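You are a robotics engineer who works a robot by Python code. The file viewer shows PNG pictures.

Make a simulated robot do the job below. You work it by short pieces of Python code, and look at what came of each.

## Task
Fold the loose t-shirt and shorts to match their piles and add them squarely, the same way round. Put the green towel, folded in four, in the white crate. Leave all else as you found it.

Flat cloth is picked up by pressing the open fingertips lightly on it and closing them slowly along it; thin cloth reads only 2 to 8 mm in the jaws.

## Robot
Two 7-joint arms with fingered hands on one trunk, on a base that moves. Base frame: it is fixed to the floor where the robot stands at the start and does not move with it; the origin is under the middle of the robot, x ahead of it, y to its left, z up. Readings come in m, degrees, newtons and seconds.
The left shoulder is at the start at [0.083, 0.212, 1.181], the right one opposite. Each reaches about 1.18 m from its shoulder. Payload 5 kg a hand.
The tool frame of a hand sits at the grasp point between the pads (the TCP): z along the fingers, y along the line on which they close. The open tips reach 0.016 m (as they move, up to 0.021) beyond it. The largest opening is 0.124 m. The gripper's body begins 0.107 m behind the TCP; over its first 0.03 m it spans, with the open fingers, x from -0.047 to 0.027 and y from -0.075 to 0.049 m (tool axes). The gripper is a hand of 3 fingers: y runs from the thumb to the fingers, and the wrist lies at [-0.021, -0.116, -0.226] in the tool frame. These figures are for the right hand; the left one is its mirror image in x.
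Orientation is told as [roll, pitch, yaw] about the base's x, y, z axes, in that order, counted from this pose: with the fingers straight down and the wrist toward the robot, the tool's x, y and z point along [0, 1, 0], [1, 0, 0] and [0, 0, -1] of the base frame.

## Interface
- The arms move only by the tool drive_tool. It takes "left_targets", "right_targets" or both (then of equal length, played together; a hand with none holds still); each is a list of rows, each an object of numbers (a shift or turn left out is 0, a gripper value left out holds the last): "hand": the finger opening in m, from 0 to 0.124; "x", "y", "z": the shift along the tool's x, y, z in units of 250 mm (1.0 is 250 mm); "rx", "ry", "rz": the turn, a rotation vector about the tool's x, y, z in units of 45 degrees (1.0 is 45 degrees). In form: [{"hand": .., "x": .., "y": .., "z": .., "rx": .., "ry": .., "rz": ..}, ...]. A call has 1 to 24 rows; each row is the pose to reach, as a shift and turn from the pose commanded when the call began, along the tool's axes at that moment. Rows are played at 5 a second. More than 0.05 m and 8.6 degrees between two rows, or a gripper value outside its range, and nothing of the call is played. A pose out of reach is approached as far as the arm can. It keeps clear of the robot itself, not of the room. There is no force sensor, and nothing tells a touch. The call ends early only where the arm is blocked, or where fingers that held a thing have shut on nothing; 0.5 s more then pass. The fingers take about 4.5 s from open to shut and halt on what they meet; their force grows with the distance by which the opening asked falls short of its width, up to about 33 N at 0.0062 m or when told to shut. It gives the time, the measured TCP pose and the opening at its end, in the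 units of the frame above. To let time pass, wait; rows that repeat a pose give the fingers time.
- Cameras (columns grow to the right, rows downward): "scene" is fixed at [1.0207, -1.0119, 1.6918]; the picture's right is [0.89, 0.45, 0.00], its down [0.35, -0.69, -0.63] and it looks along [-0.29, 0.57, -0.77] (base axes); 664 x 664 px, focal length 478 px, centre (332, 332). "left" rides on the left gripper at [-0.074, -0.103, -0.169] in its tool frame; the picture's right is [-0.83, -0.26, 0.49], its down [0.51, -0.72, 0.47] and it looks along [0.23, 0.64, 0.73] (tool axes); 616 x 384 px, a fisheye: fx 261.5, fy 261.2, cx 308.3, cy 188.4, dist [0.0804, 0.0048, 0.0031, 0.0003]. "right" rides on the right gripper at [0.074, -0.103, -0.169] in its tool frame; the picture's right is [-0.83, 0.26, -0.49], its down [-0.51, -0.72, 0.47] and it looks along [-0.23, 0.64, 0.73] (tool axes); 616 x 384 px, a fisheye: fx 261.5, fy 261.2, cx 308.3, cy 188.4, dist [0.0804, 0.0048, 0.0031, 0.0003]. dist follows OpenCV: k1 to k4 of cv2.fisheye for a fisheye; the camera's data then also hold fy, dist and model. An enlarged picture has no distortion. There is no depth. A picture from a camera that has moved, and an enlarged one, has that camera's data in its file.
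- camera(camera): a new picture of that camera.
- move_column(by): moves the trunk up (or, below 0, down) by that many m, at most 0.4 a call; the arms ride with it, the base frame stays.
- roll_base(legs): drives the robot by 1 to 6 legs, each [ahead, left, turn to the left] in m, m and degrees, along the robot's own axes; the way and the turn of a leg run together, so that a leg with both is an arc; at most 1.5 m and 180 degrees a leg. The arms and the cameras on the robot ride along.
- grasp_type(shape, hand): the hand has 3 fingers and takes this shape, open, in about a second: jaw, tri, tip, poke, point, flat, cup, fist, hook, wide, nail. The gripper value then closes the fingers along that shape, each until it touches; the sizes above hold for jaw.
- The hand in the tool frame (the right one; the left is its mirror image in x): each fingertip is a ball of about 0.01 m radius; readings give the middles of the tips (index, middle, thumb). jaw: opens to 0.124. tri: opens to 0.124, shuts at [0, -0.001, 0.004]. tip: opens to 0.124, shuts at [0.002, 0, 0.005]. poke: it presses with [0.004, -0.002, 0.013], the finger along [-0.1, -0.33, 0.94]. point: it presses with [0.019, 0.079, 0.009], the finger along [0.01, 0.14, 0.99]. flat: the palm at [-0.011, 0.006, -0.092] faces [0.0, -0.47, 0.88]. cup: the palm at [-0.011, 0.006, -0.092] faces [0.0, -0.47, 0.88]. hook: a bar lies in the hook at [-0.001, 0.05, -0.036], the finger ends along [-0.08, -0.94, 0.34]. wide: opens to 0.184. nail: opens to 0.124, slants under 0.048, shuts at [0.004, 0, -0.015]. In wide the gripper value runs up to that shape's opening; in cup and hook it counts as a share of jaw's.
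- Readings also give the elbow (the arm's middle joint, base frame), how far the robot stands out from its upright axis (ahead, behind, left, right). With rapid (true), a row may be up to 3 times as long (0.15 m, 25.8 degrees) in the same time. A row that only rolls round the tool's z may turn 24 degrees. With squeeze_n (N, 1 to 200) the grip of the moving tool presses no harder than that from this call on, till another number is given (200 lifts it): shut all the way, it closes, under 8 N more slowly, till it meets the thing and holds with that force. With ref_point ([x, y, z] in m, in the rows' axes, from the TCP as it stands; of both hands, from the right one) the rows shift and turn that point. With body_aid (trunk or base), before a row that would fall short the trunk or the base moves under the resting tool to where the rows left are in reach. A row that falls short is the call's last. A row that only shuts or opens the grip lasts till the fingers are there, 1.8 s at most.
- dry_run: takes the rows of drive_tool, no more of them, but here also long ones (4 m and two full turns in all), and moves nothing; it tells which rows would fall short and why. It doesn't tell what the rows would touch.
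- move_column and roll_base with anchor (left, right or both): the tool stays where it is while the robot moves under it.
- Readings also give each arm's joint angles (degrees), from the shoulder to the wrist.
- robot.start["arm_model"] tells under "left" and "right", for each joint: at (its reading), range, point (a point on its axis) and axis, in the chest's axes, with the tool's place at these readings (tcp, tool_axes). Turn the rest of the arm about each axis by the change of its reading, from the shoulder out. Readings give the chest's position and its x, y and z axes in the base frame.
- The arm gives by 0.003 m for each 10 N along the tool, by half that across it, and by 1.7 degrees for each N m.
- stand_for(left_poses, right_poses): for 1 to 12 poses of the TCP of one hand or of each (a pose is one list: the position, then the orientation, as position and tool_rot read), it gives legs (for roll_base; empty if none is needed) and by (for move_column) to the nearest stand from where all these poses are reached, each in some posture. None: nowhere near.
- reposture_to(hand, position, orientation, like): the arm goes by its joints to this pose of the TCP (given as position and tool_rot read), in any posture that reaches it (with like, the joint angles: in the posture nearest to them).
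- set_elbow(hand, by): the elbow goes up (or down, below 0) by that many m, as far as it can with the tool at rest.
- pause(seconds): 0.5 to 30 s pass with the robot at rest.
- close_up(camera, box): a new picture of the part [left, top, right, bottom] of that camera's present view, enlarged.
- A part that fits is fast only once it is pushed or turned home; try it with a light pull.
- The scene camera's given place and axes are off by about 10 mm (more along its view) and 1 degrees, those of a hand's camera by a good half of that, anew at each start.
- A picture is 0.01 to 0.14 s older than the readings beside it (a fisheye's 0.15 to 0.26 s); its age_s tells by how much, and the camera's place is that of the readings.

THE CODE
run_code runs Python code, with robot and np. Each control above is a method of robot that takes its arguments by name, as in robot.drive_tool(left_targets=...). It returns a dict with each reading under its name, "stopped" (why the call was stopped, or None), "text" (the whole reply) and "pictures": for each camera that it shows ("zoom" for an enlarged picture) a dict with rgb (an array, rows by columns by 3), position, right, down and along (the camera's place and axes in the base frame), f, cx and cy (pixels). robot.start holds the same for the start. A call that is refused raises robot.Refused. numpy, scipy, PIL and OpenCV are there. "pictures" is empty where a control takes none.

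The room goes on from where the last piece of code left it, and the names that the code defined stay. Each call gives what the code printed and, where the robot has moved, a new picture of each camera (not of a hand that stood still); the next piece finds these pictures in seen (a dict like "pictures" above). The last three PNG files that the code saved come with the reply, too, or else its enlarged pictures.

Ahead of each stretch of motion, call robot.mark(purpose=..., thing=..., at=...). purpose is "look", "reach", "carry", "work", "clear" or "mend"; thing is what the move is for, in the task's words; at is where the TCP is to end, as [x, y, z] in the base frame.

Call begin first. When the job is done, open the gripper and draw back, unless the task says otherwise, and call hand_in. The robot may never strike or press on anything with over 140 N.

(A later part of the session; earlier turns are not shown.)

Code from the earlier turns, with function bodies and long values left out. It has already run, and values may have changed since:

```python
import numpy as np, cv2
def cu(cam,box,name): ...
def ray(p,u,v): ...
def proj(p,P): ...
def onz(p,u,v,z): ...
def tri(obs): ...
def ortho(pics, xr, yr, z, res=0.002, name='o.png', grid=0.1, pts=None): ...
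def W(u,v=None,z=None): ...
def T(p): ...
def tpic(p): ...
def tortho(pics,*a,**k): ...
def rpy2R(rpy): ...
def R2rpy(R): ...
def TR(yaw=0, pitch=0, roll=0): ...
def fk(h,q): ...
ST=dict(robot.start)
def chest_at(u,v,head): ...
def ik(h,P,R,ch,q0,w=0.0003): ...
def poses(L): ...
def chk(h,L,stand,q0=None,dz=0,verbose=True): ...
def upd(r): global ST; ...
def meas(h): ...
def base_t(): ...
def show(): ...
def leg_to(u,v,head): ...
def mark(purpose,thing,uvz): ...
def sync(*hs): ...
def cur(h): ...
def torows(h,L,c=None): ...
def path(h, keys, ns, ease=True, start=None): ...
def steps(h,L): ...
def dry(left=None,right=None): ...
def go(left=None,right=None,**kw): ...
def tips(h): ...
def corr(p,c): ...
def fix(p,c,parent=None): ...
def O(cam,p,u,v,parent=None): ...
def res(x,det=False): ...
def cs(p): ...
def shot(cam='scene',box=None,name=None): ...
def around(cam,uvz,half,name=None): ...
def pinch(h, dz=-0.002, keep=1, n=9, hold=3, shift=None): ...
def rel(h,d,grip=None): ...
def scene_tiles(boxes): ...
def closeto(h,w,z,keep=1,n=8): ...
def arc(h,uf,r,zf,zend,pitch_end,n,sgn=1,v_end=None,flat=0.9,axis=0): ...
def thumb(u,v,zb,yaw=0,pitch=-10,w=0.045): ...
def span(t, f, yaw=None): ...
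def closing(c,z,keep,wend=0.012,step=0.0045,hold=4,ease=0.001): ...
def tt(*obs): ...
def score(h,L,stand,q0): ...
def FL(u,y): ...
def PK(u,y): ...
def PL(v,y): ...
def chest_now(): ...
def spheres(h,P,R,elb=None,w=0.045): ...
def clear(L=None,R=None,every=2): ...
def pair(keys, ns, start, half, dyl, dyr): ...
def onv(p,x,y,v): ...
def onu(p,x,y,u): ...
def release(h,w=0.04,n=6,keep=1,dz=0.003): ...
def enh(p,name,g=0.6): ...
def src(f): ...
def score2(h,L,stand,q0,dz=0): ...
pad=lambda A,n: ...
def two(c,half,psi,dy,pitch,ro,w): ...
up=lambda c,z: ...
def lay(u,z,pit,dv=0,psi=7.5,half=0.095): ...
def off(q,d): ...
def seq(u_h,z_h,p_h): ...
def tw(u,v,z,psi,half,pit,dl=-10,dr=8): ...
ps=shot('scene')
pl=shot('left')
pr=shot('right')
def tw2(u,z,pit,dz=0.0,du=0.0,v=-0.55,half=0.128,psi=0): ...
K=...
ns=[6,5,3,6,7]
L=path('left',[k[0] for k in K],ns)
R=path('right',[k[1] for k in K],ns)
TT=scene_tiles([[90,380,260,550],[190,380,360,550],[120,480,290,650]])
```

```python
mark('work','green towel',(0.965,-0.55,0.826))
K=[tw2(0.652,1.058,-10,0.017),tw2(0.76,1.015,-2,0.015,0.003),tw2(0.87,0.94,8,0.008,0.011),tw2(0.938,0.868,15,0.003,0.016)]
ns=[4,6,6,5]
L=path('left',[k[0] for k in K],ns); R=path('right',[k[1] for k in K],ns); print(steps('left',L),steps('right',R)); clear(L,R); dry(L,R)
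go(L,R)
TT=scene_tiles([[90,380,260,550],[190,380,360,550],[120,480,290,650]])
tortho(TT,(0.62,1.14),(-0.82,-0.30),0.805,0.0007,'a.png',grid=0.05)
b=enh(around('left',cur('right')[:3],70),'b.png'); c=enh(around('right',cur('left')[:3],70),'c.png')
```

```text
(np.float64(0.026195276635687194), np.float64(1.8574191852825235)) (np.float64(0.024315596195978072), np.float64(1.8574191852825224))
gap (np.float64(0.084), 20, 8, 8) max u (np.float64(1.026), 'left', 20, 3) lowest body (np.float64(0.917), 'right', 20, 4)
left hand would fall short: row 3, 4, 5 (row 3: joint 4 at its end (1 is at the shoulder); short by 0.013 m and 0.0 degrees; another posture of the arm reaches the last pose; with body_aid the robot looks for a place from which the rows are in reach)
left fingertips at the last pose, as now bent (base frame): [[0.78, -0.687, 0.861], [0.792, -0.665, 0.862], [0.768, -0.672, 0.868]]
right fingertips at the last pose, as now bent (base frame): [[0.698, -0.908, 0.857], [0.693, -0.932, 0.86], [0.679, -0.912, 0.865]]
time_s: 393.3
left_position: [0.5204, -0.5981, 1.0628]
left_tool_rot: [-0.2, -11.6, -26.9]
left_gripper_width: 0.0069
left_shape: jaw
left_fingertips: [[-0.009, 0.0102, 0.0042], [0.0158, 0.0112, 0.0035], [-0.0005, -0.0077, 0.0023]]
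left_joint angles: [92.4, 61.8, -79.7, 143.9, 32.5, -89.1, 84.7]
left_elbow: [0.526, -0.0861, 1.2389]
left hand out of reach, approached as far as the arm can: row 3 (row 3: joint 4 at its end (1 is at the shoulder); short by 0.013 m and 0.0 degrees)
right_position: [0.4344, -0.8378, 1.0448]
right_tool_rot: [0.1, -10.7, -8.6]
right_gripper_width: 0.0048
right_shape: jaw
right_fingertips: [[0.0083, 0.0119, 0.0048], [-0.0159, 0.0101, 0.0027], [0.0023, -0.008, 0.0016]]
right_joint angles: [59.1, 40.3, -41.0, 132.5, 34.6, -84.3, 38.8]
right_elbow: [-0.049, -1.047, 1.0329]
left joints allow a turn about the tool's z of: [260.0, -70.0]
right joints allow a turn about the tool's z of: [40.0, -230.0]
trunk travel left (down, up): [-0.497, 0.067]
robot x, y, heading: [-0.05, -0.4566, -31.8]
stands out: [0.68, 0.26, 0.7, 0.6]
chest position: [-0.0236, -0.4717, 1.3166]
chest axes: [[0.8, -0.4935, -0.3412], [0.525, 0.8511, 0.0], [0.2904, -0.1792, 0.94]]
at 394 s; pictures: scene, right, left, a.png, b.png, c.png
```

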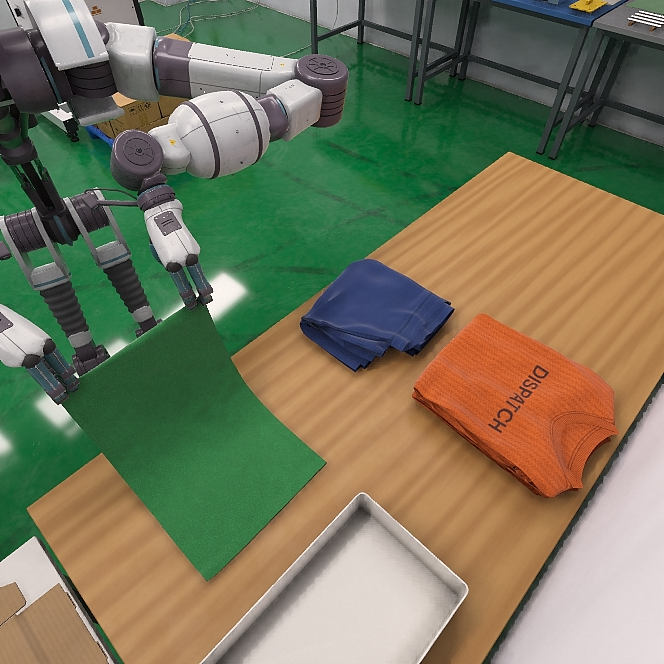

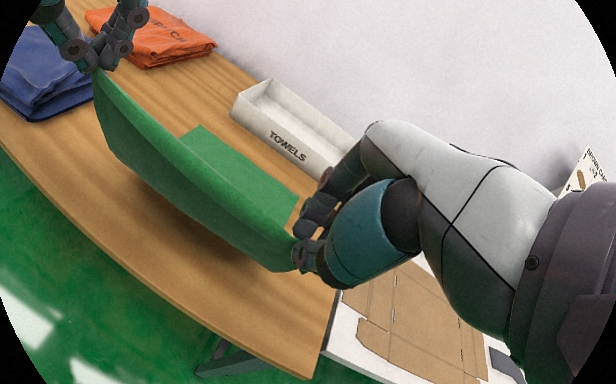

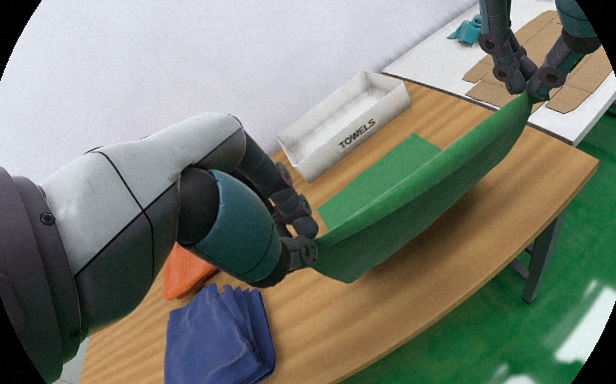

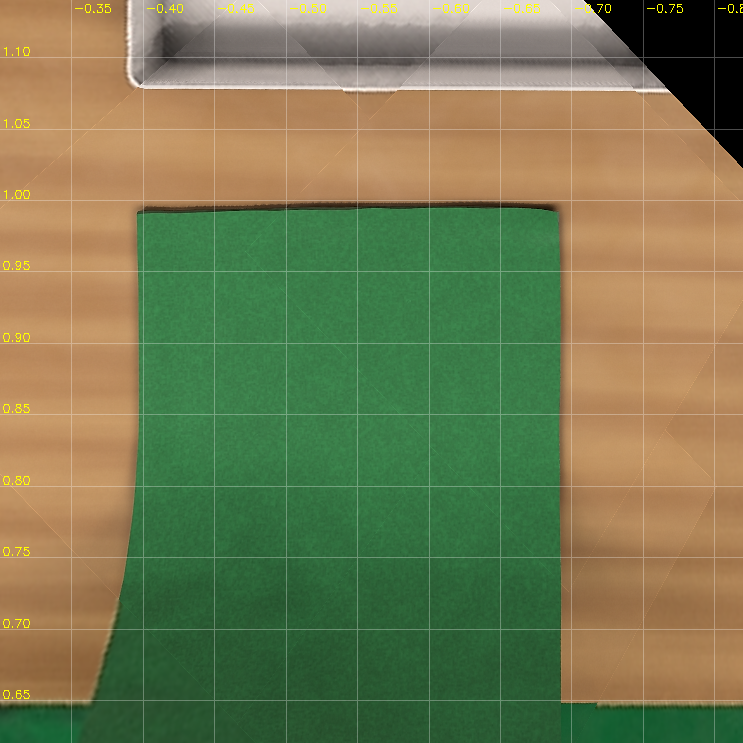

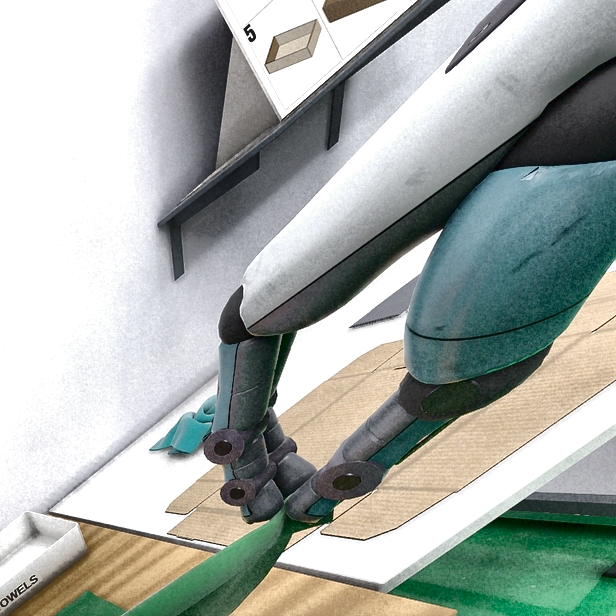

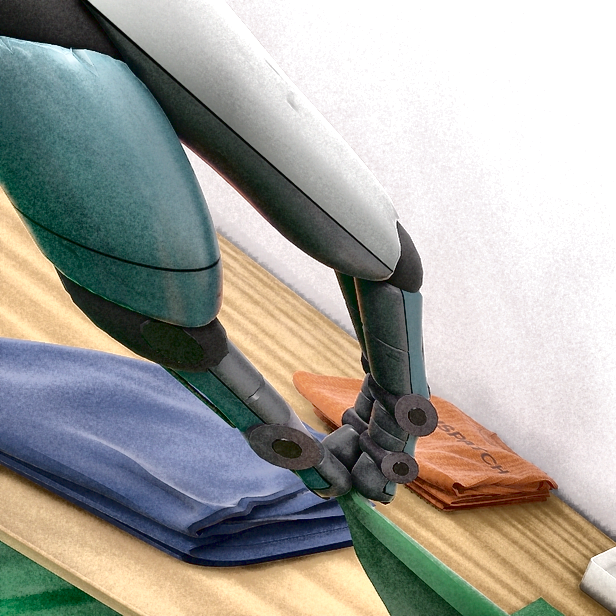

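```python
K=[tw2(0.77,1.015,-2,0.015,0.003),tw2(0.88,0.94,8,0.008,0.011),tw2(0.948,0.868,15,0.003,0.016)]
ns=[6,6,5]
L=path('left',[k[0] for k in K],ns); R=path('right',[k[1] for k in K],ns); print(steps('left',L),steps('right',R)); clear(L,R)
go(L,R)
TT=scene_tiles([[90,380,260,550],[190,380,360,550],[120,480,290,650]])
tortho(TT,(0.62,1.14),(-0.82,-0.30),0.805,0.0007,'a.png',grid=0.05)
b=enh(around('left',cur('right')[:3],60),'b.png'); c=enh(around('right',cur('left')[:3],60),'c.png')
```

```text
(np.float64(0.026195276635687194), np.float64(2.0956751084765095)) (np.float64(0.025649488626738548), np.float64(1.9131333606570147))
gap (np.float64(0.084), 16, 8, 8) max u (np.float64(1.036), 'left', 16, 3) lowest body (np.float64(0.917), 'right', 16, 4)
left meas-cmd [-0.0017 -0.0006 -0.0013] w 0.0071 tips [[-0.0095, 0.0095, 0.0038], [0.0158, 0.0112, 0.0035], [-0.0012, -0.0079, 0.0021]]
right meas-cmd [0.0007 0.     0.0014] w 0.0046 tips [[0.0083, 0.0119, 0.0048], [-0.0159, 0.0101, 0.0027], [0.0023, -0.008, 0.0016]]
at 398 s; pictures: scene, right, left, a.png, b.png, c.png
```

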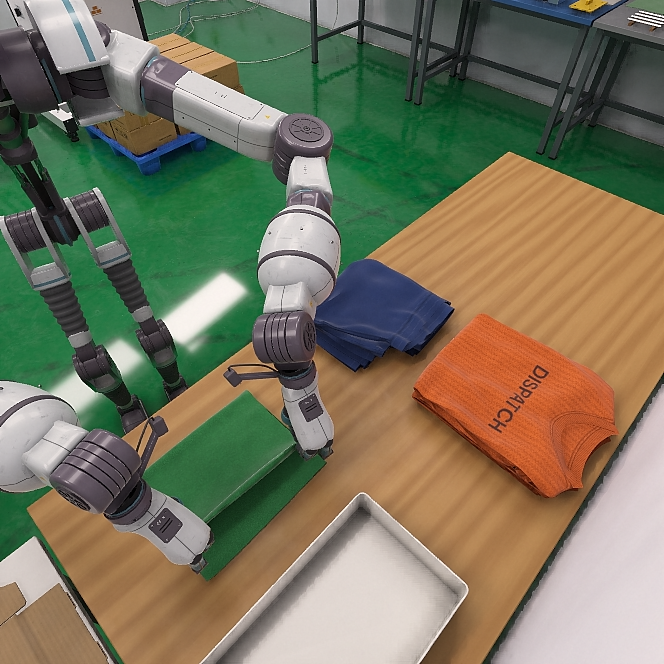

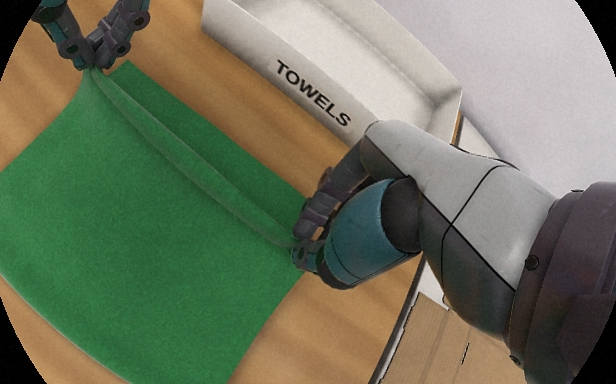

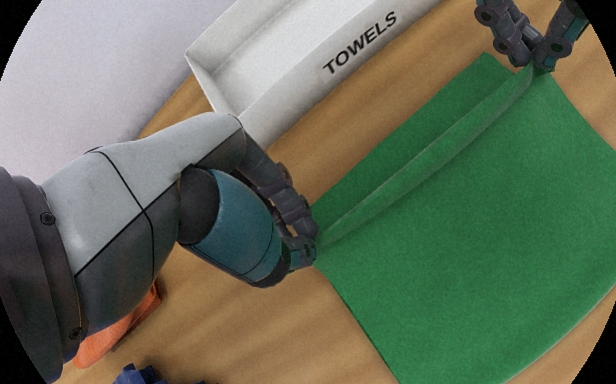

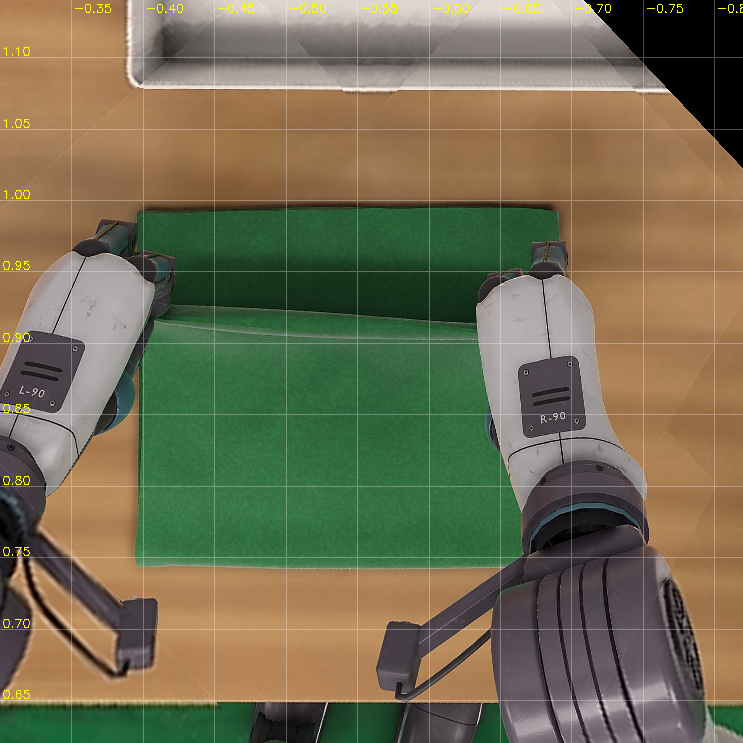

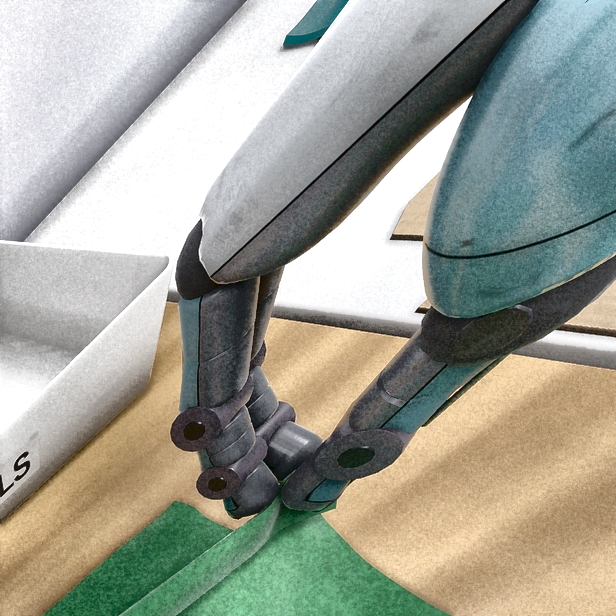

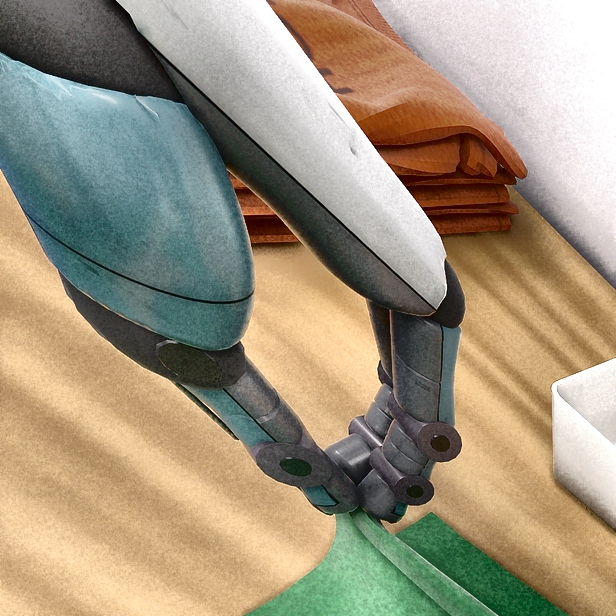

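```python
K=[tw2(0.973,0.828,18,0.0,0.014)]
L=path('left',[K[0][0]],[4]); R=path('right',[K[0][1]],[4]); go(L,R)
mark('clear','green towel',(0.92,-0.55,0.93))
Lr=release('left',w=0.04,n=5,keep=0.2,dz=0.004); Rr=release('right',w=0.04,n=5,keep=0.2,dz=0.004)
L2=path('left',[off(Lr[-1],(0.006,0,0.045,0,-6)),(0.96,-0.40,0.95,-25,0,0,0.05)],[4,6],start=Lr[-1])
R2=path('right',[off(Rr[-1],(0.006,0,0.045,0,-6)),(0.88,-0.72,0.95,-8,0,0,0.05)],[4,6],start=Rr[-1])
L=np.r_[Lr,L2]; R=np.r_[Rr,R2]; clear(L,R); go(L,R)
TT=scene_tiles([[90,380,260,550],[190,380,360,550],[120,480,290,650]])
tortho(TT,(0.62,1.14),(-0.82,-0.30),0.807,0.0007,'a.png',grid=0.05)
pl=shot('left'); pr=shot('right')
tortho([pl],(0.62,1.14),(-0.82,-0.30),0.807,0.0007,'b.png',grid=0.05)
tortho([pr],(0.62,1.14),(-0.82,-0.30),0.807,0.0007,'c.png',grid=0.05)
```

```text
STOPPED: stopped in row 4 (left hand): the held thing left the tool; the commanded pose is now the measured one
time_s: 399.0
left_position: [0.8081, -0.6823, 0.8253]
left_tool_rot: [0.1, 18.3, -26.6]
left_gripper_width: 0.0
left_shape: jaw
left_fingertips: [[-0.0083, 0.0055, 0.0062], [0.0157, 0.0025, 0.0054], [-0.0006, -0.0091, 0.0036]]
left_joint angles: [88.8, 37.6, -82.5, 69.6, 63.7, -64.5, 41.2]
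left_elbow: [0.561, -0.274, 1.168]
right_position: [0.7208, -0.9285, 0.8276]
right_tool_rot: [-0.1, 17.9, -8.9]
right_gripper_width: 0.005
right_shape: jaw
right_fingertips: [[0.0093, 0.0113, 0.004], [-0.0159, 0.0101, 0.0027], [0.0015, -0.0091, 0.0015]]
right_joint angles: [80.6, 5.4, -51.6, 45.7, 42.9, -72.3, 7.0]
right_elbow: [0.2371, -0.9012, 1.0938]
left joints allow a turn about the tool's z of: [80.0, -100.0]
right joints allow a turn about the tool's z of: [70.0, -30.0]
trunk travel left (down, up): [-0.497, 0.067]
robot x, y, heading: [-0.05, -0.4565, -31.8]
stands out: [0.99, 0.26, 0.56, 0.32]
chest position: [-0.0238, -0.4717, 1.316]
chest axes: [[0.7996, -0.4933, -0.3424], [0.5251, 0.851, 0.0001], [0.2913, -0.1798, 0.9396]]
stopped in row 4 (left hand): the held thing left the tool; the commanded pose is now the measured one
gap (np.float64(0.084), 0, 8, 8) max u (np.float64(1.066), 'left', 6, 3) lowest body (np.float64(0.883), 'left', 0, 4)
left meas-cmd [ 0.0005  0.     -0.0005] w 0.0502 tips [[-0.0094, 0.0346, 0.0054], [0.0159, 0.0341, 0.0046], [0.0002, -0.0362, 0.0025]]
right meas-cmd [ 0.0009 -0.0003 -0.0004] w 0.047 tips [[0.0089, 0.034, 0.0046], [-0.0157, 0.034, 0.0053], [0.0, -0.0363, 0.0037]]
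at 404 s; pictures: scene, right, left, a.png, b.png, c.png
```

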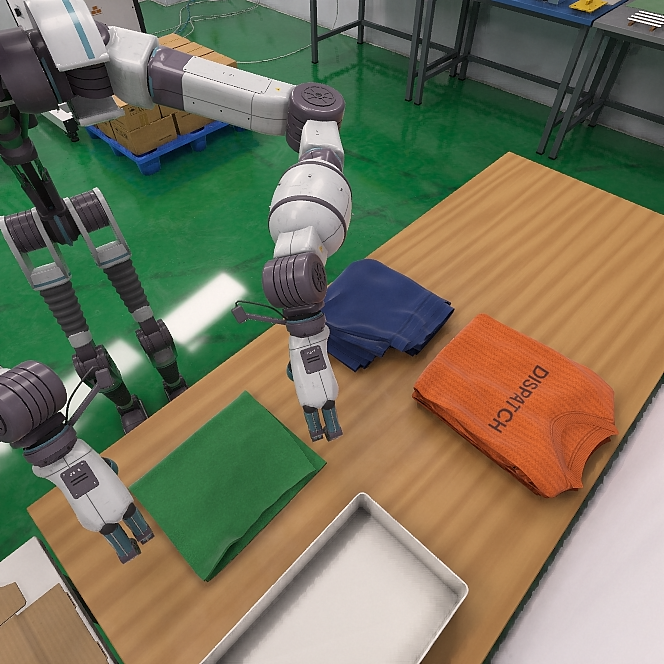

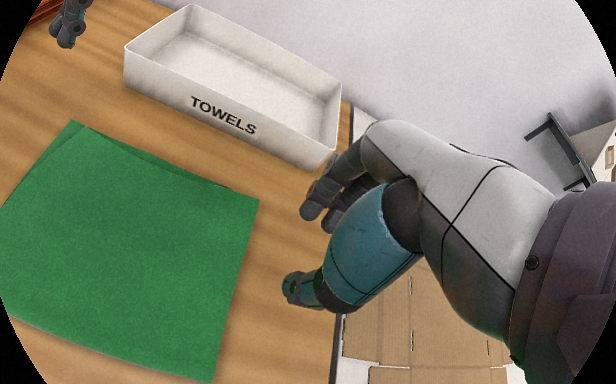

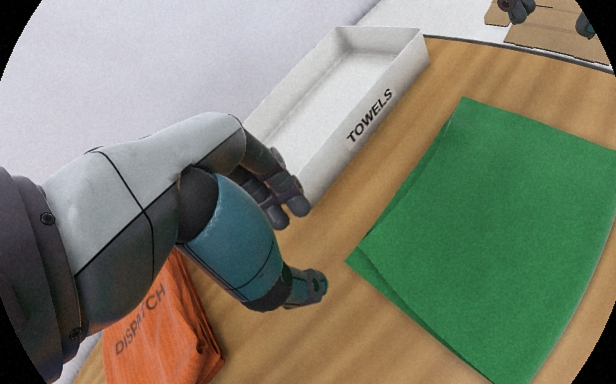

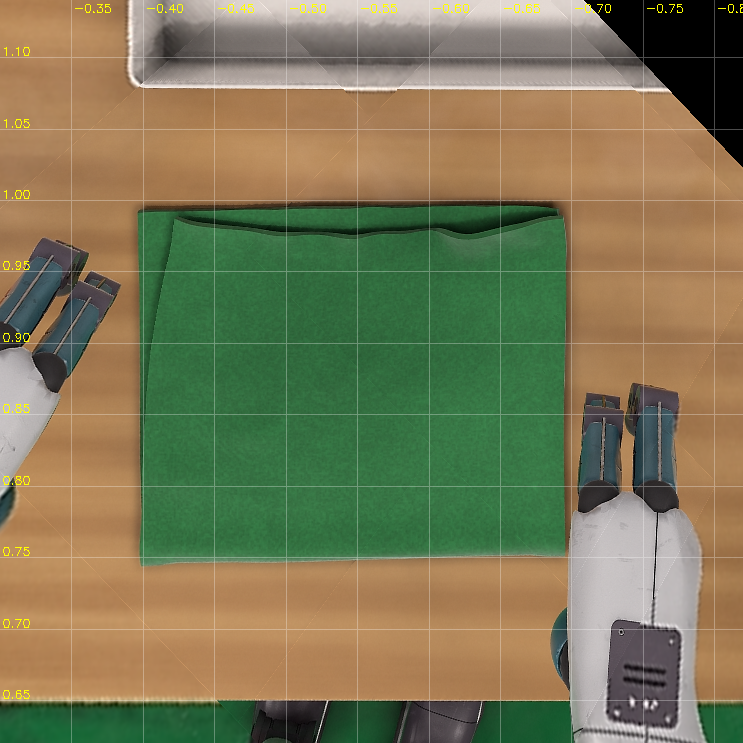

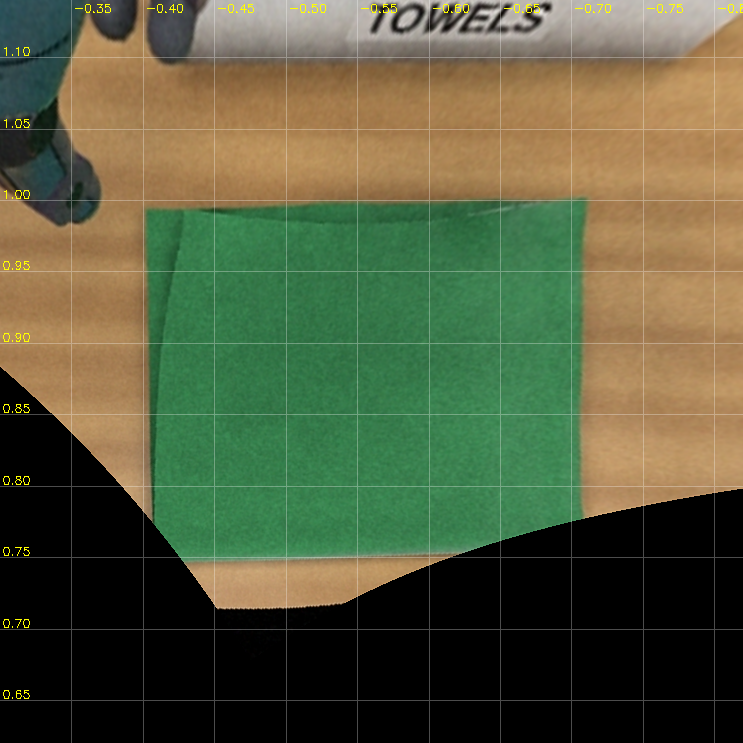

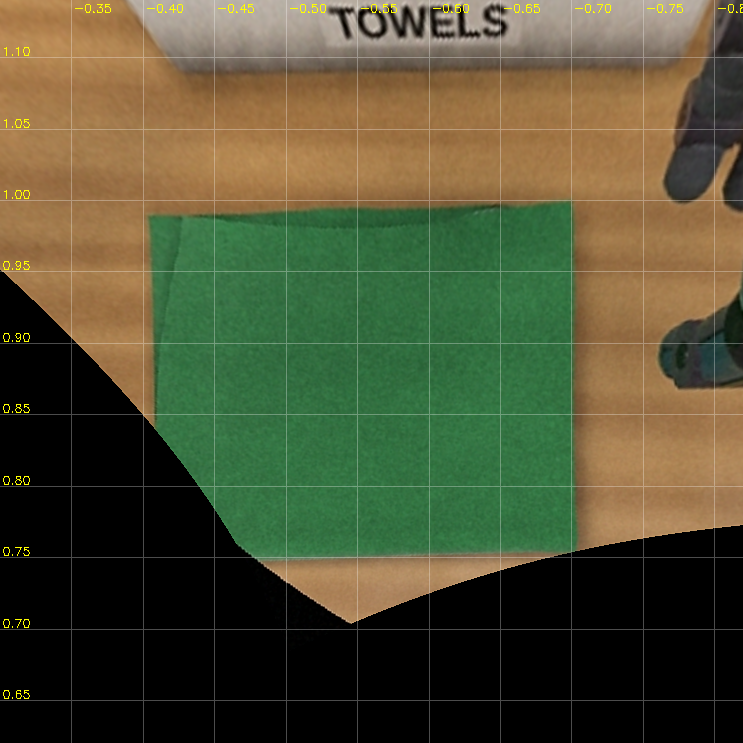

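```python
ql=ST['left_joint angles']; qr=ST['right_joint angles']
cL,cR=two((0.865,-0.55,0.815),0.088,-90,12,-2,4,0.07); print(np.round(cL,3),np.round(cR,3))
K=[two((0.865,-0.55,0.9),0.088,-90,12,-2,4,0.07),(cL,cR),two((0.865,-0.55,0.98),0.088,-90,12,-2,4,0.07),two((0.88,-0.6,1.03),0.088,-60,12,-2,4,0.07)]
for stand in [(0.084,-0.45,-15),(0.15,-0.4,-25),(0.2,-0.35,-30),(0.25,-0.25,-40),(0.3,-0.3,-45),(0.3,-0.2,-45),(0.33,-0.15,-50),(0.25,-0.35,-40)]:
    print(stand,score2('left',[k[0] for k in K],stand,ql),score2('right',[k[1] for k in K],stand,qr))
chk('left',[k[0][:6] for k in K],(0.3,-0.2,-45),ql); chk('right',[k[1][:6] for k in K],(0.3,-0.2,-45),qr);
```

```text
[   0.953   -0.55     0.815 -102.      -2.      -4.       0.07 ] [  0.777  -0.55    0.815 -78.     -2.      4.      0.07 ]
(0.084, -0.45, -15) (0.0, 32, 41, 73) (0.0, 2, 85, 104)
(0.15, -0.4, -25) (0.0, 41, 68, 91) (0.0, 2, 92, 110)
(0.2, -0.35, -30) (0.0, 43, 79, 100) (0.0, 2, 100, 115)
(0.25, -0.25, -40) (0.0, 37, 86, 106) (0.0, 2, 104, 115)
(0.3, -0.3, -45) (0.0, 24, 100, 119) (0.0, 2, 108, 121)
(0.3, -0.2, -45) (0.0, 32, 92, 111) (0.0, 2, 108, 117)
(0.33, -0.15, -50) (0.0, 30, 94, 113) (0.0, 2, 109, 118)
(0.25, -0.35, -40) (0.0, 30, 93, 113) (0.0, 2, 102, 117)
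l (np.float64(0.953), np.float64(-0.55), np.float64(0.9), -102, -2, -4) err 0.000 0.0 [ 80  56 -72  98  91 -49 -23] elb [ 0.94 -0.    1.17]
l (np.float64(0.953), np.float64(-0.55), np.float64(0.815), -102, -2, -4) err 0.000 0.0 [ 75  54 -74  93  91 -44 -28] elb [ 0.93 -0.01  1.14]
l (np.float64(0.953), np.float64(-0.55), np.float64(0.98), -102, -2, -4) err 0.000 0.0 [ 85  58 -70 101  93 -55 -20] elb [0.95 0.   1.2 ]
l (np.float64(0.9562102355330306), np.float64(-0.5559999999999999), np.float64(1.03), -72, -2, -4) err 0.000 0.0 [ 85  60 -66 112  67 -59  26] elb [0.95 0.01 1.21]
r (np.float64(0.777), np.float64(-0.55), np.float64(0.9), -78, -2, 4) err 0.000 0.0 [  86   17  -91  114   32 -113  123] elb [ 0.42 -0.76  1.12]
r (np.float64(0.777), np.float64(-0.55), np.float64(0.815), -78, -2, 4) err 0.000 0.0 [  82   17  -96  109   26 -107  125] elb [ 0.41 -0.75  1.08]
r (np.float64(0.777), np.float64(-0.55), np.float64(0.98), -78, -2, 4) err 0.000 0.0 [  99   17  -93  118   45 -113  129] elb [ 0.44 -0.79  1.21]
r (np.float64(0.8037897644669694), np.float64(-0.644), np.float64(1.03), -48, -2, 4) err 0.000 0.0 [105  31 -92 117  45 -85  93] elb [ 0.34 -0.84  1.27]
at 404 s; pictures: none, as the robot has not moved
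```

```python
def qs(h,Ls,stand,q0):
    ch=chest_at(*stand); q=np.array(q0,float); out=[]
    for p in Ls:
        q,e,a,pts=ik(h,W(*p[:3]),TR(*p[3:6]),ch,q,w=0.001); out.append((int(q[3]),int(q[5]),round(float(e),3),round(float(pts[3][2]),2)))
    return out
for stand in [(0.3,-0.2,-45),(0.33,0.0,-55),(0.36,0.05,-60),(0.2,0.0,-45),(0.15,-0.1,-35),(0.1,-0.2,-30),(0.25,0.1,-50),(0.05,-0.3,-20)]:
    print(stand,qs('left',[k[0] for k in K],stand,ql),qs('right',[k[1] for k in K],stand,qr))
print(robot.stand_for(left_poses=[[*W(*cL[:3]),*R2rpy(TR(*cL[3:6]))]],right_poses=[[*W(*cR[:3]),*R2rpy(TR(*cR[3:6]))]])['text'])
```

```text
(0.3, -0.2, -45) [(98, -49, 0.0, 1.17), (92, -43, 0.0, 1.14), (101, -54, 0.0, 1.2), (111, -58, 0.0, 1.21)] [(114, -112, 0.0, 1.11), (108, -106, 0.0, 1.08), (117, -112, 0.0, 1.21), (117, -84, 0.0, 1.27)]
(0.33, 0.0, -55) [(85, -48, 0.0, 1.16), (79, -43, 0.0, 1.12), (88, -54, 0.0, 1.19), (98, -61, 0.0, 1.2)] [(104, -103, 0.0, 0.95), (99, -95, 0.0, 0.93), (107, -111, 0.0, 0.98), (98, -90, 0.0, 1.03)]
(0.36, 0.05, -60) [(85, -47, 0.0, 1.17), (79, -41, 0.0, 1.13), (88, -52, 0.0, 1.2), (97, -62, 0.0, 1.21)] [(101, -99, 0.0, 0.96), (96, -90, 0.0, 0.94), (104, -106, 0.0, 0.99), (93, -86, 0.0, 1.04)]
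(0.2, 0.0, -45) [(54, -60, 0.0, 1.14), (45, -56, 0.0, 1.11), (58, -64, 0.0, 1.17), (73, -61, 0.0, 1.18)] [(90, -101, 0.0, 0.98), (85, -93, 0.0, 0.96), (93, -108, 0.0, 1.01), (86, -87, 0.0, 1.06)]
(0.15, -0.1, -35) [(49, -65, 0.0, 1.14), (39, -62, 0.0, 1.11), (53, -69, 0.0, 1.17), (70, -62, 0.0, 1.18)] [(93, -108, 0.0, 0.97), (88, -100, 0.0, 0.95), (97, -112, 0.0, 0.95), (94, -97, 0.0, 0.99)]
(0.1, -0.2, -30) [(45, -70, 0.0, 1.14), (35, -67, 0.0, 1.12), (50, -74, 0.0, 1.17), (68, -64, 0.0, 1.17)] [(90, -112, 0.0, 0.97), (85, -105, 0.0, 0.95), (93, -112, 0.0, 0.95), (95, -100, 0.0, 0.97)]
(0.25, 0.1, -50) [(48, -57, 0.0, 1.15), (39, -54, 0.0, 1.12), (53, -62, 0.0, 1.18), (67, -60, 0.0, 1.19)] [(87, -93, 0.0, 1.0), (81, -86, 0.0, 0.97), (90, -100, 0.0, 1.03), (78, -80, 0.0, 1.08)]
(0.05, -0.3, -20) [(24, -77, 0.001, 1.18), (9, -71, 0.006, 1.17), (31, -81, 0.0, 1.2), (57, -68, 0.0, 1.17)] [(87, -112, 0.0, 0.94), (81, -105, 0.0, 0.92), (90, -112, 0.0, 0.95), (96, -102, 0.0, 0.96)]
legs: [[0.075, 0.0, 0.0]]
by: -0.2
at 404 s; pictures: scene
```

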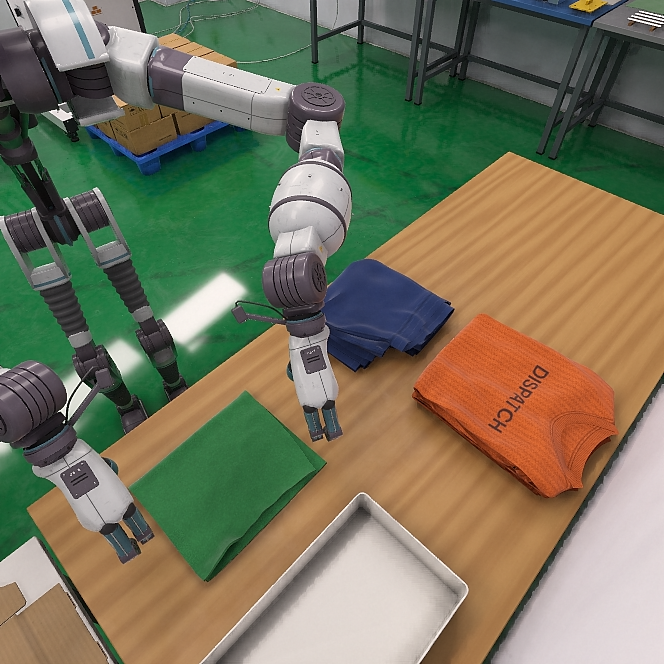

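```python
mark('reach','green towel',(0.865,-0.55,0.815))
upd(robot.roll_base(legs=[leg_to(0.30,0.0,-55)])); sync(); show()
L=path('left',[up(cL,0.865)],[9]); R=path('right',[(0.75,-0.62,0.92,-63,-1,2,0.06),up(cR,0.865)],[5,4])
print(steps('left',L),steps('right',R)); clear(L,R); dry(np.r_[L,[cL]],np.r_[R,[cR]])
```

```text
left uvz [ 1.0028 -0.5275  0.9492] yaw,pitch,roll [-65.4  -0.1   0. ] w 0.0502 q [ 92  52 -80  91  58 -54  36] elb [0.97 0.03 1.21]
right uvz [ 0.7348 -0.7198  0.9493] yaw,pitch,roll [-48.4   0.    0.2] w 0.047 q [ 71  23 -47  90  29 -81  37] elb [ 0.23 -0.55  1.04]
base [  0.2998   0.001  -55.3   ] chest [ 0.3198 -0.0239  1.3166] t 409.2
(np.float64(0.01665809696797933), np.float64(6.131226203948641)) (np.float64(0.030719320607875782), np.float64(4.988358382995598))
gap (np.float64(0.056), 8, 8, 8) max u (np.float64(1.075), 'left', 8, 7) lowest body (np.float64(0.885), 'right', 8, 14)
every row is in reach
left fingertips at the last pose, as now bent (base frame): [[0.728, -0.828, 0.812], [0.75, -0.839, 0.81], [0.77, -0.77, 0.811]]
right fingertips at the last pose, as now bent (base frame): [[0.591, -0.785, 0.812], [0.566, -0.783, 0.811], [0.588, -0.715, 0.81]]
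at 409 s; pictures: scene, right, left
```

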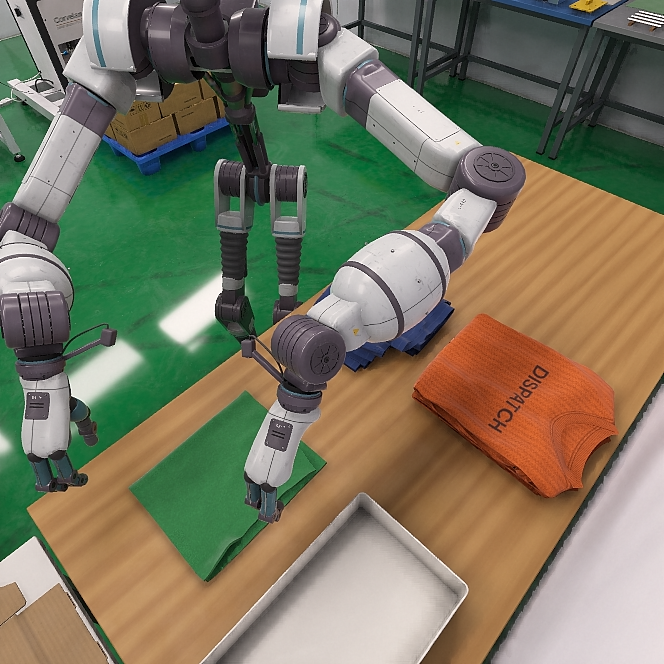

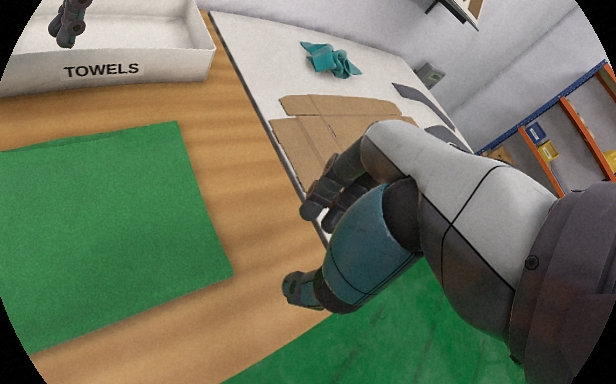

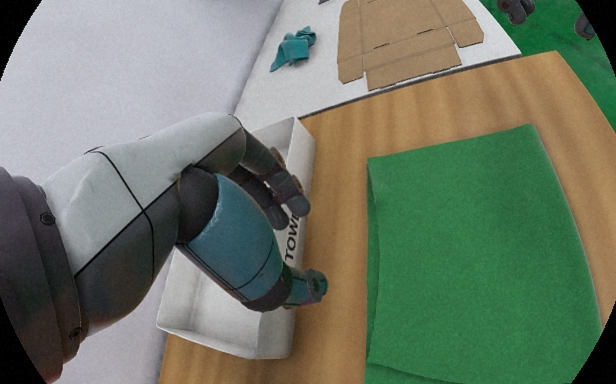

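```python
pl=shot('left'); pr=shot('right'); ps=shot('scene')
print('nearR',tt((pl,535,124),(pr,234,276),(ps,131,487)),'farR',tt((pl,368,158),(pr,178,121),(ps,206,581)))
go(L,R)
pl=shot('left'); pr=shot('right')
tortho([pl],(0.68,1.06),(-0.76,-0.34),0.807,0.0006,'a.png',grid=0.05)
tortho([pr],(0.68,1.06),(-0.76,-0.34),0.807,0.0006,'b.png',grid=0.05)
TT=scene_tiles([[90,380,260,550],[190,380,360,550],[120,480,290,650]])
tortho(TT,(0.68,1.06),(-0.76,-0.34),0.807,0.0006,'c.png',grid=0.05)
```

```text
nearR (array([ 0.7527, -0.6963,  0.8145]), [0.0039, 0.0057, 0.008]) farR (array([ 0.9902, -0.6972,  0.8163]), [0.0042, 0.0036, 0.0068])
left meas-cmd [-0.0005  0.0001  0.0009] w 0.0685 tips [[-0.0091, 0.0438, 0.0044], [0.0166, 0.044, 0.0045], [0.0, -0.0447, 0.0035]]
right meas-cmd [-0.0003 -0.0001  0.0008] w 0.0693 tips [[0.009, 0.0456, 0.0052], [-0.0158, 0.0452, 0.0059], [0.0001, -0.045, 0.0042]]
at 411 s; pictures: scene, right, left, a.png, b.png, c.png
```

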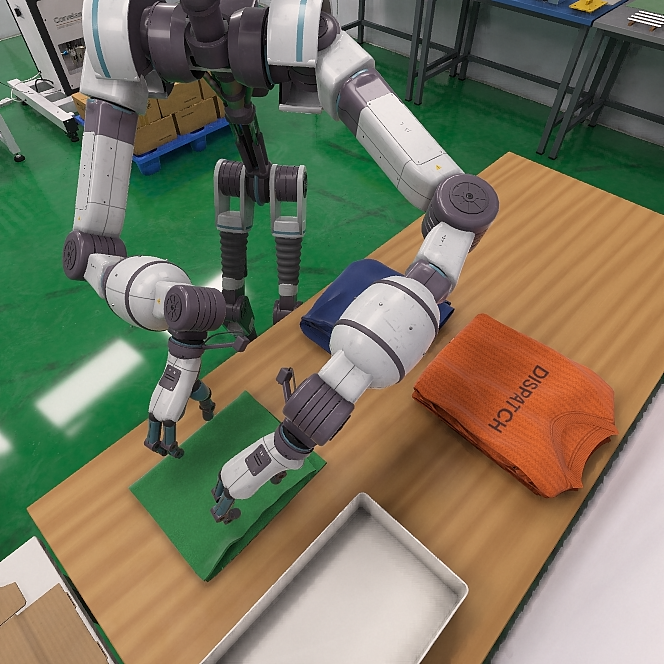

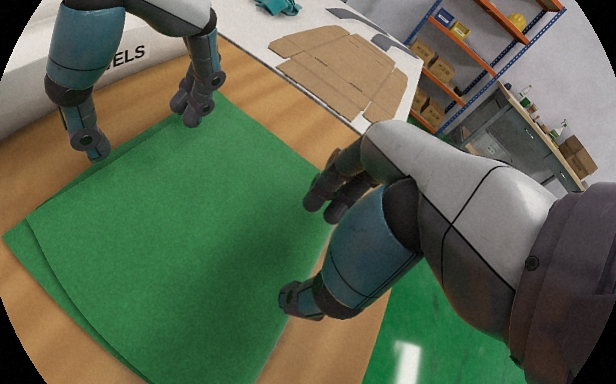

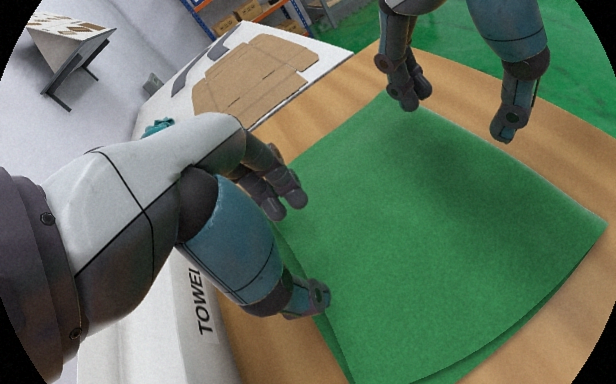

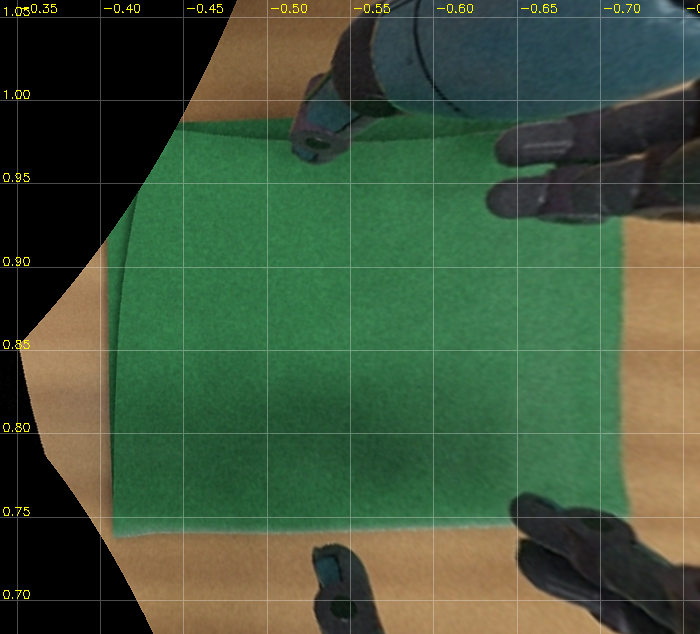

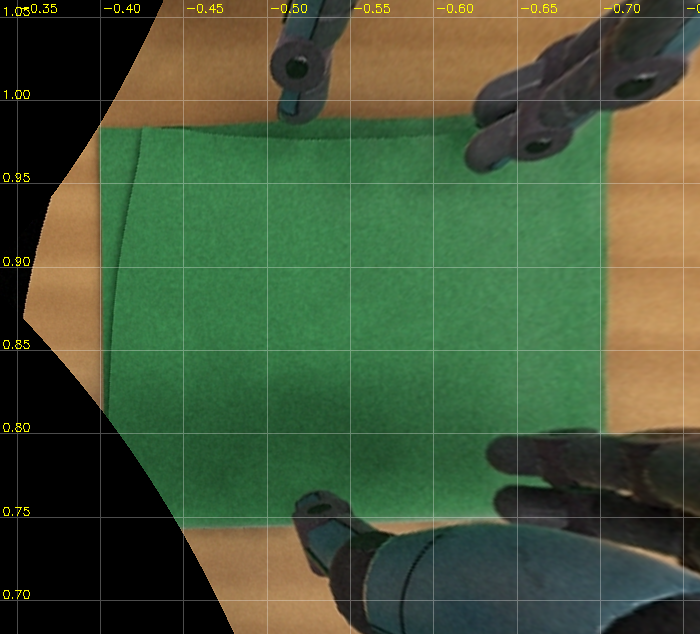

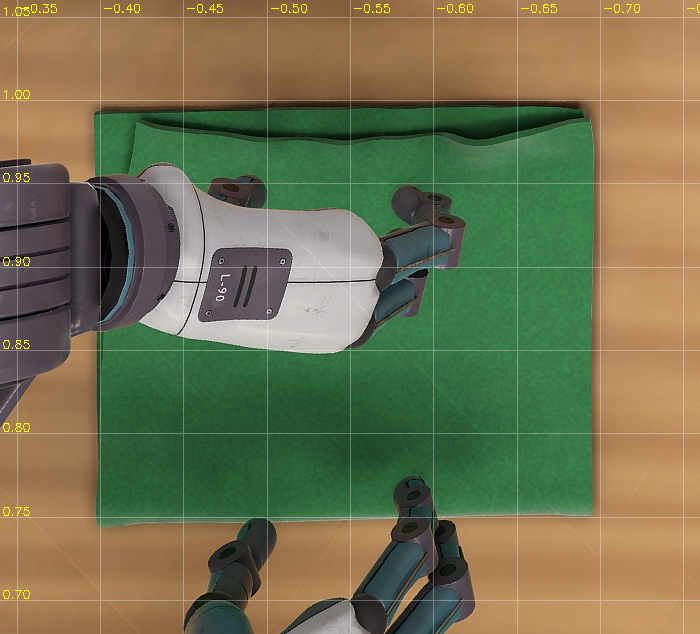

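```python
cL=(0.949,-0.554,0.8128,-102,-2.5,-3.5,0.07); cR=(0.777,-0.552,0.8128,-78,-2.5,3.5,0.07)
L=path('left',[cL],[6]); R=path('right',[cR],[6]); go(L,R,squeeze_n=16)
Lc=closing(cL,0.8125,0,wend=0.02,step=0.0045,hold=4); Rc=closing(cR,0.8125,0,wend=0.02,step=0.0045,hold=4)
for A in (Lc,Rc): A[:,4]=np.interp(A[:,6],[0.02,0.07],[-5,-2.5])
go(Lc,Rc)
mark('work','green towel',(0.865,-0.55,0.90))
L=path('left',[up(cur('left'),0.875)],[5]); R=path('right',[up(cur('right'),0.875)],[5]); go(L,R)
a=enh(around('scene',(0.88,-0.55,0.84),110),'a.png')
b=enh(around('left',cur('right')[:3],80),'b.png'); c=enh(around('right',cur('left')[:3],80),'c.png')
```

```text
left meas-cmd [-0.0003 -0.      0.0057] w 0.0691 tips [[-0.0091, 0.0438, 0.0044], [0.0166, 0.044, 0.0045], [0.0011, -0.0451, 0.002]]
right meas-cmd [-0.0008  0.0017  0.0056] w 0.0693 tips [[0.009, 0.0456, 0.0052], [-0.0149, 0.0453, 0.0053], [0.0, -0.0443, 0.004]]
left meas-cmd [-0.0011 -0.0004  0.0044] w 0.0147 tips [[-0.0084, 0.0153, 0.0043], [0.0164, 0.017, 0.0045], [-0.0027, -0.0101, 0.0021]]
right meas-cmd [-0.0002  0.0004  0.0039] w 0.0187 tips [[0.0077, 0.0167, 0.0046], [-0.0149, 0.0208, 0.0035], [0.0013, -0.0099, 0.0007]]
left meas-cmd [-0.001   0.0005  0.0006] w 0.0122 tips [[-0.0084, 0.0153, 0.0043], [0.0158, 0.0158, 0.0045], [-0.0008, -0.0107, 0.0013]]
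right meas-cmd [-0.0006  0.0008  0.0004] w 0.0111 tips [[0.0072, 0.0148, 0.0049], [-0.0162, 0.0166, 0.0038], [0.0007, -0.0101, 0.0016]]
at 419 s; pictures: scene, right, left, a.png, b.png, c.png
```

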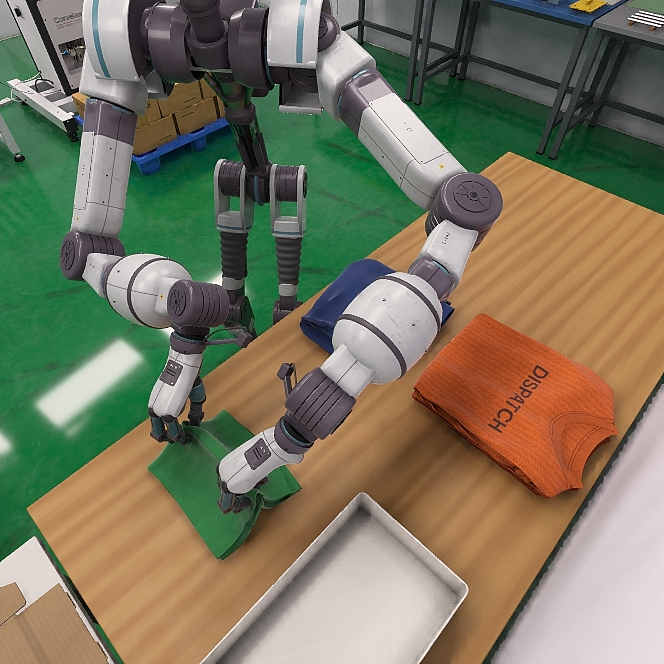

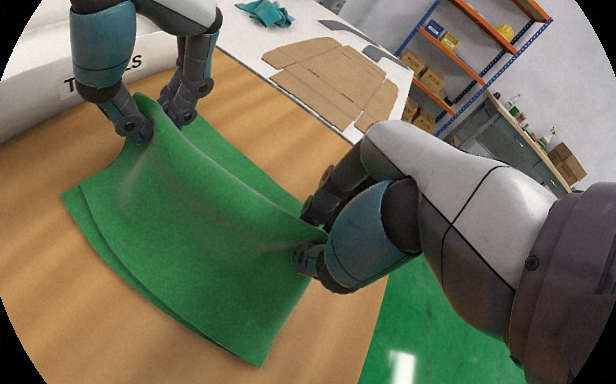

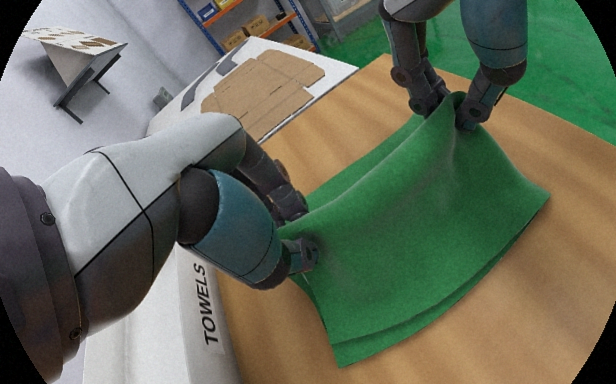

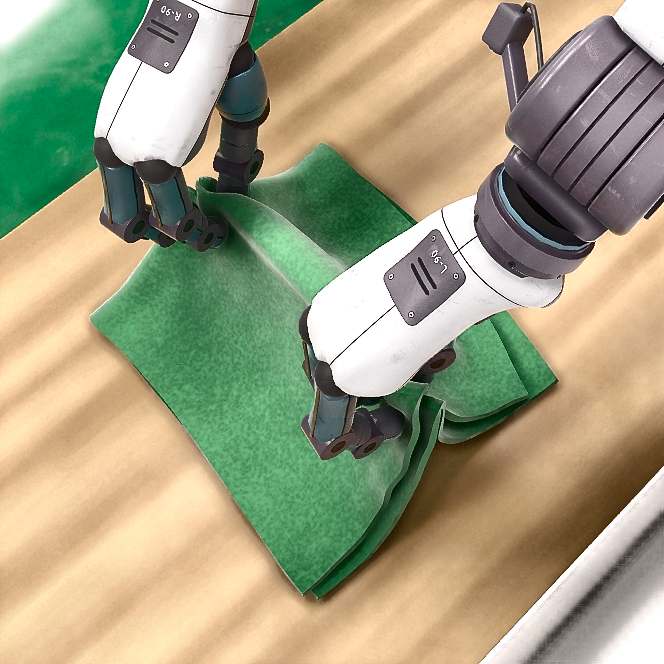

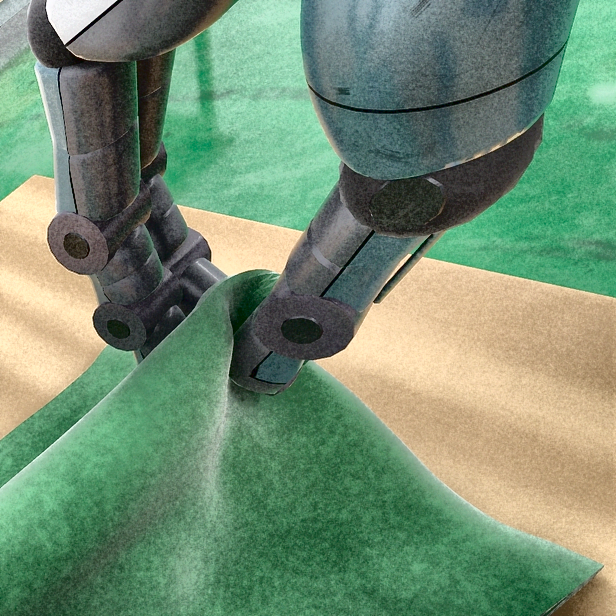

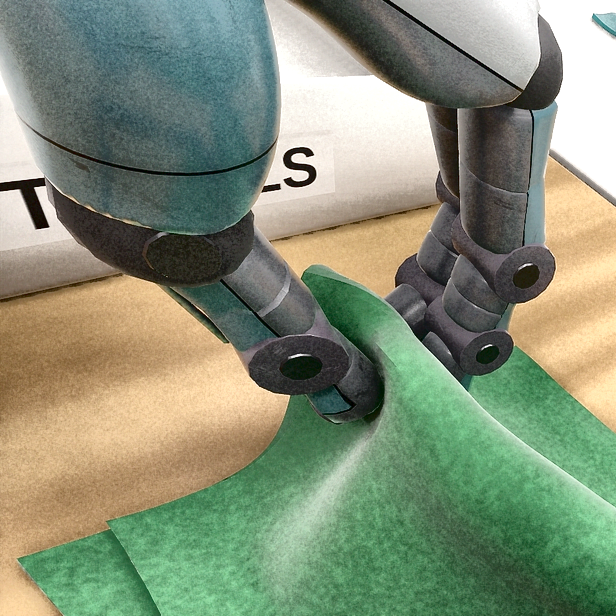

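```python
mark('carry','green towel',(1.19,-0.60,0.875))
K=[two((0.855,-0.57,0.97),0.087,-82,12,-8,3.5,0),two((0.795,-0.685,1.04),0.087,-55,12,-22,3.5,0)]
L=path('left',[k[0] for k in K],[5,9]); R=path('right',[k[1] for k in K],[5,9]); print(steps('left',L),steps('right',R)); clear(L,R); dry(L,R)
go(L,R,squeeze_n=13)
a=enh(around('scene',(0.80,-0.685,0.98),110),'a.png')
ql=ST['left_joint angles']; qr=ST['right_joint angles']
K=[two((1.27,-0.6,1.0),0.087,0,12,-25,3.5,0),two((1.25,-0.6,0.93),0.087,0,12,-30,3.5,0),two((1.19,-0.6,0.872),0.087,0,12,-25,3.5,0),two((1.2,-0.6,0.83),0.087,0,12,0,3.5,0)]
for stand in [(0.33,-0.6,0),(0.36,-0.6,0)]:
    print(stand,score2('left',[k[0] for k in K],stand,ql),score2('right',[k[1] for k in K],stand,qr))
```

```text
(np.float64(0.0254333844878005), np.float64(4.582019569596695)) (np.float64(0.026340257404629752), np.float64(4.582019569596675))
gap (np.float64(0.053), 0, 8, 8) max u (np.float64(1.07), 'left', 0, 7) lowest body (np.float64(0.891), 'right', 0, 14)
every row is in reach
left fingertips at the last pose, as now bent (base frame): [[0.639, -0.875, 1.043], [0.663, -0.873, 1.042], [0.643, -0.85, 1.035]]
right fingertips at the last pose, as now bent (base frame): [[0.495, -0.922, 1.042], [0.475, -0.935, 1.042], [0.476, -0.903, 1.035]]
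left meas-cmd [-0.001   0.0001  0.0001] w 0.0092 tips [[-0.0088, 0.0142, 0.0052], [0.0165, 0.0151, 0.0049], [-0.0004, -0.01, 0.0015]]
right meas-cmd [-0.0004 -0.      0.0006] w 0.0099 tips [[0.0083, 0.0154, 0.0048], [-0.0158, 0.0141, 0.0035], [0.0041, -0.0107, 0.0021]]
(0.33, -0.6, 0) (0.0, 49, 78, 94) (0.0, 47, 79, 94)
(0.36, -0.6, 0) (0.0, 45, 84, 98) (0.0, 45, 84, 98)
at 422 s; pictures: scene, right, left, a.png
```

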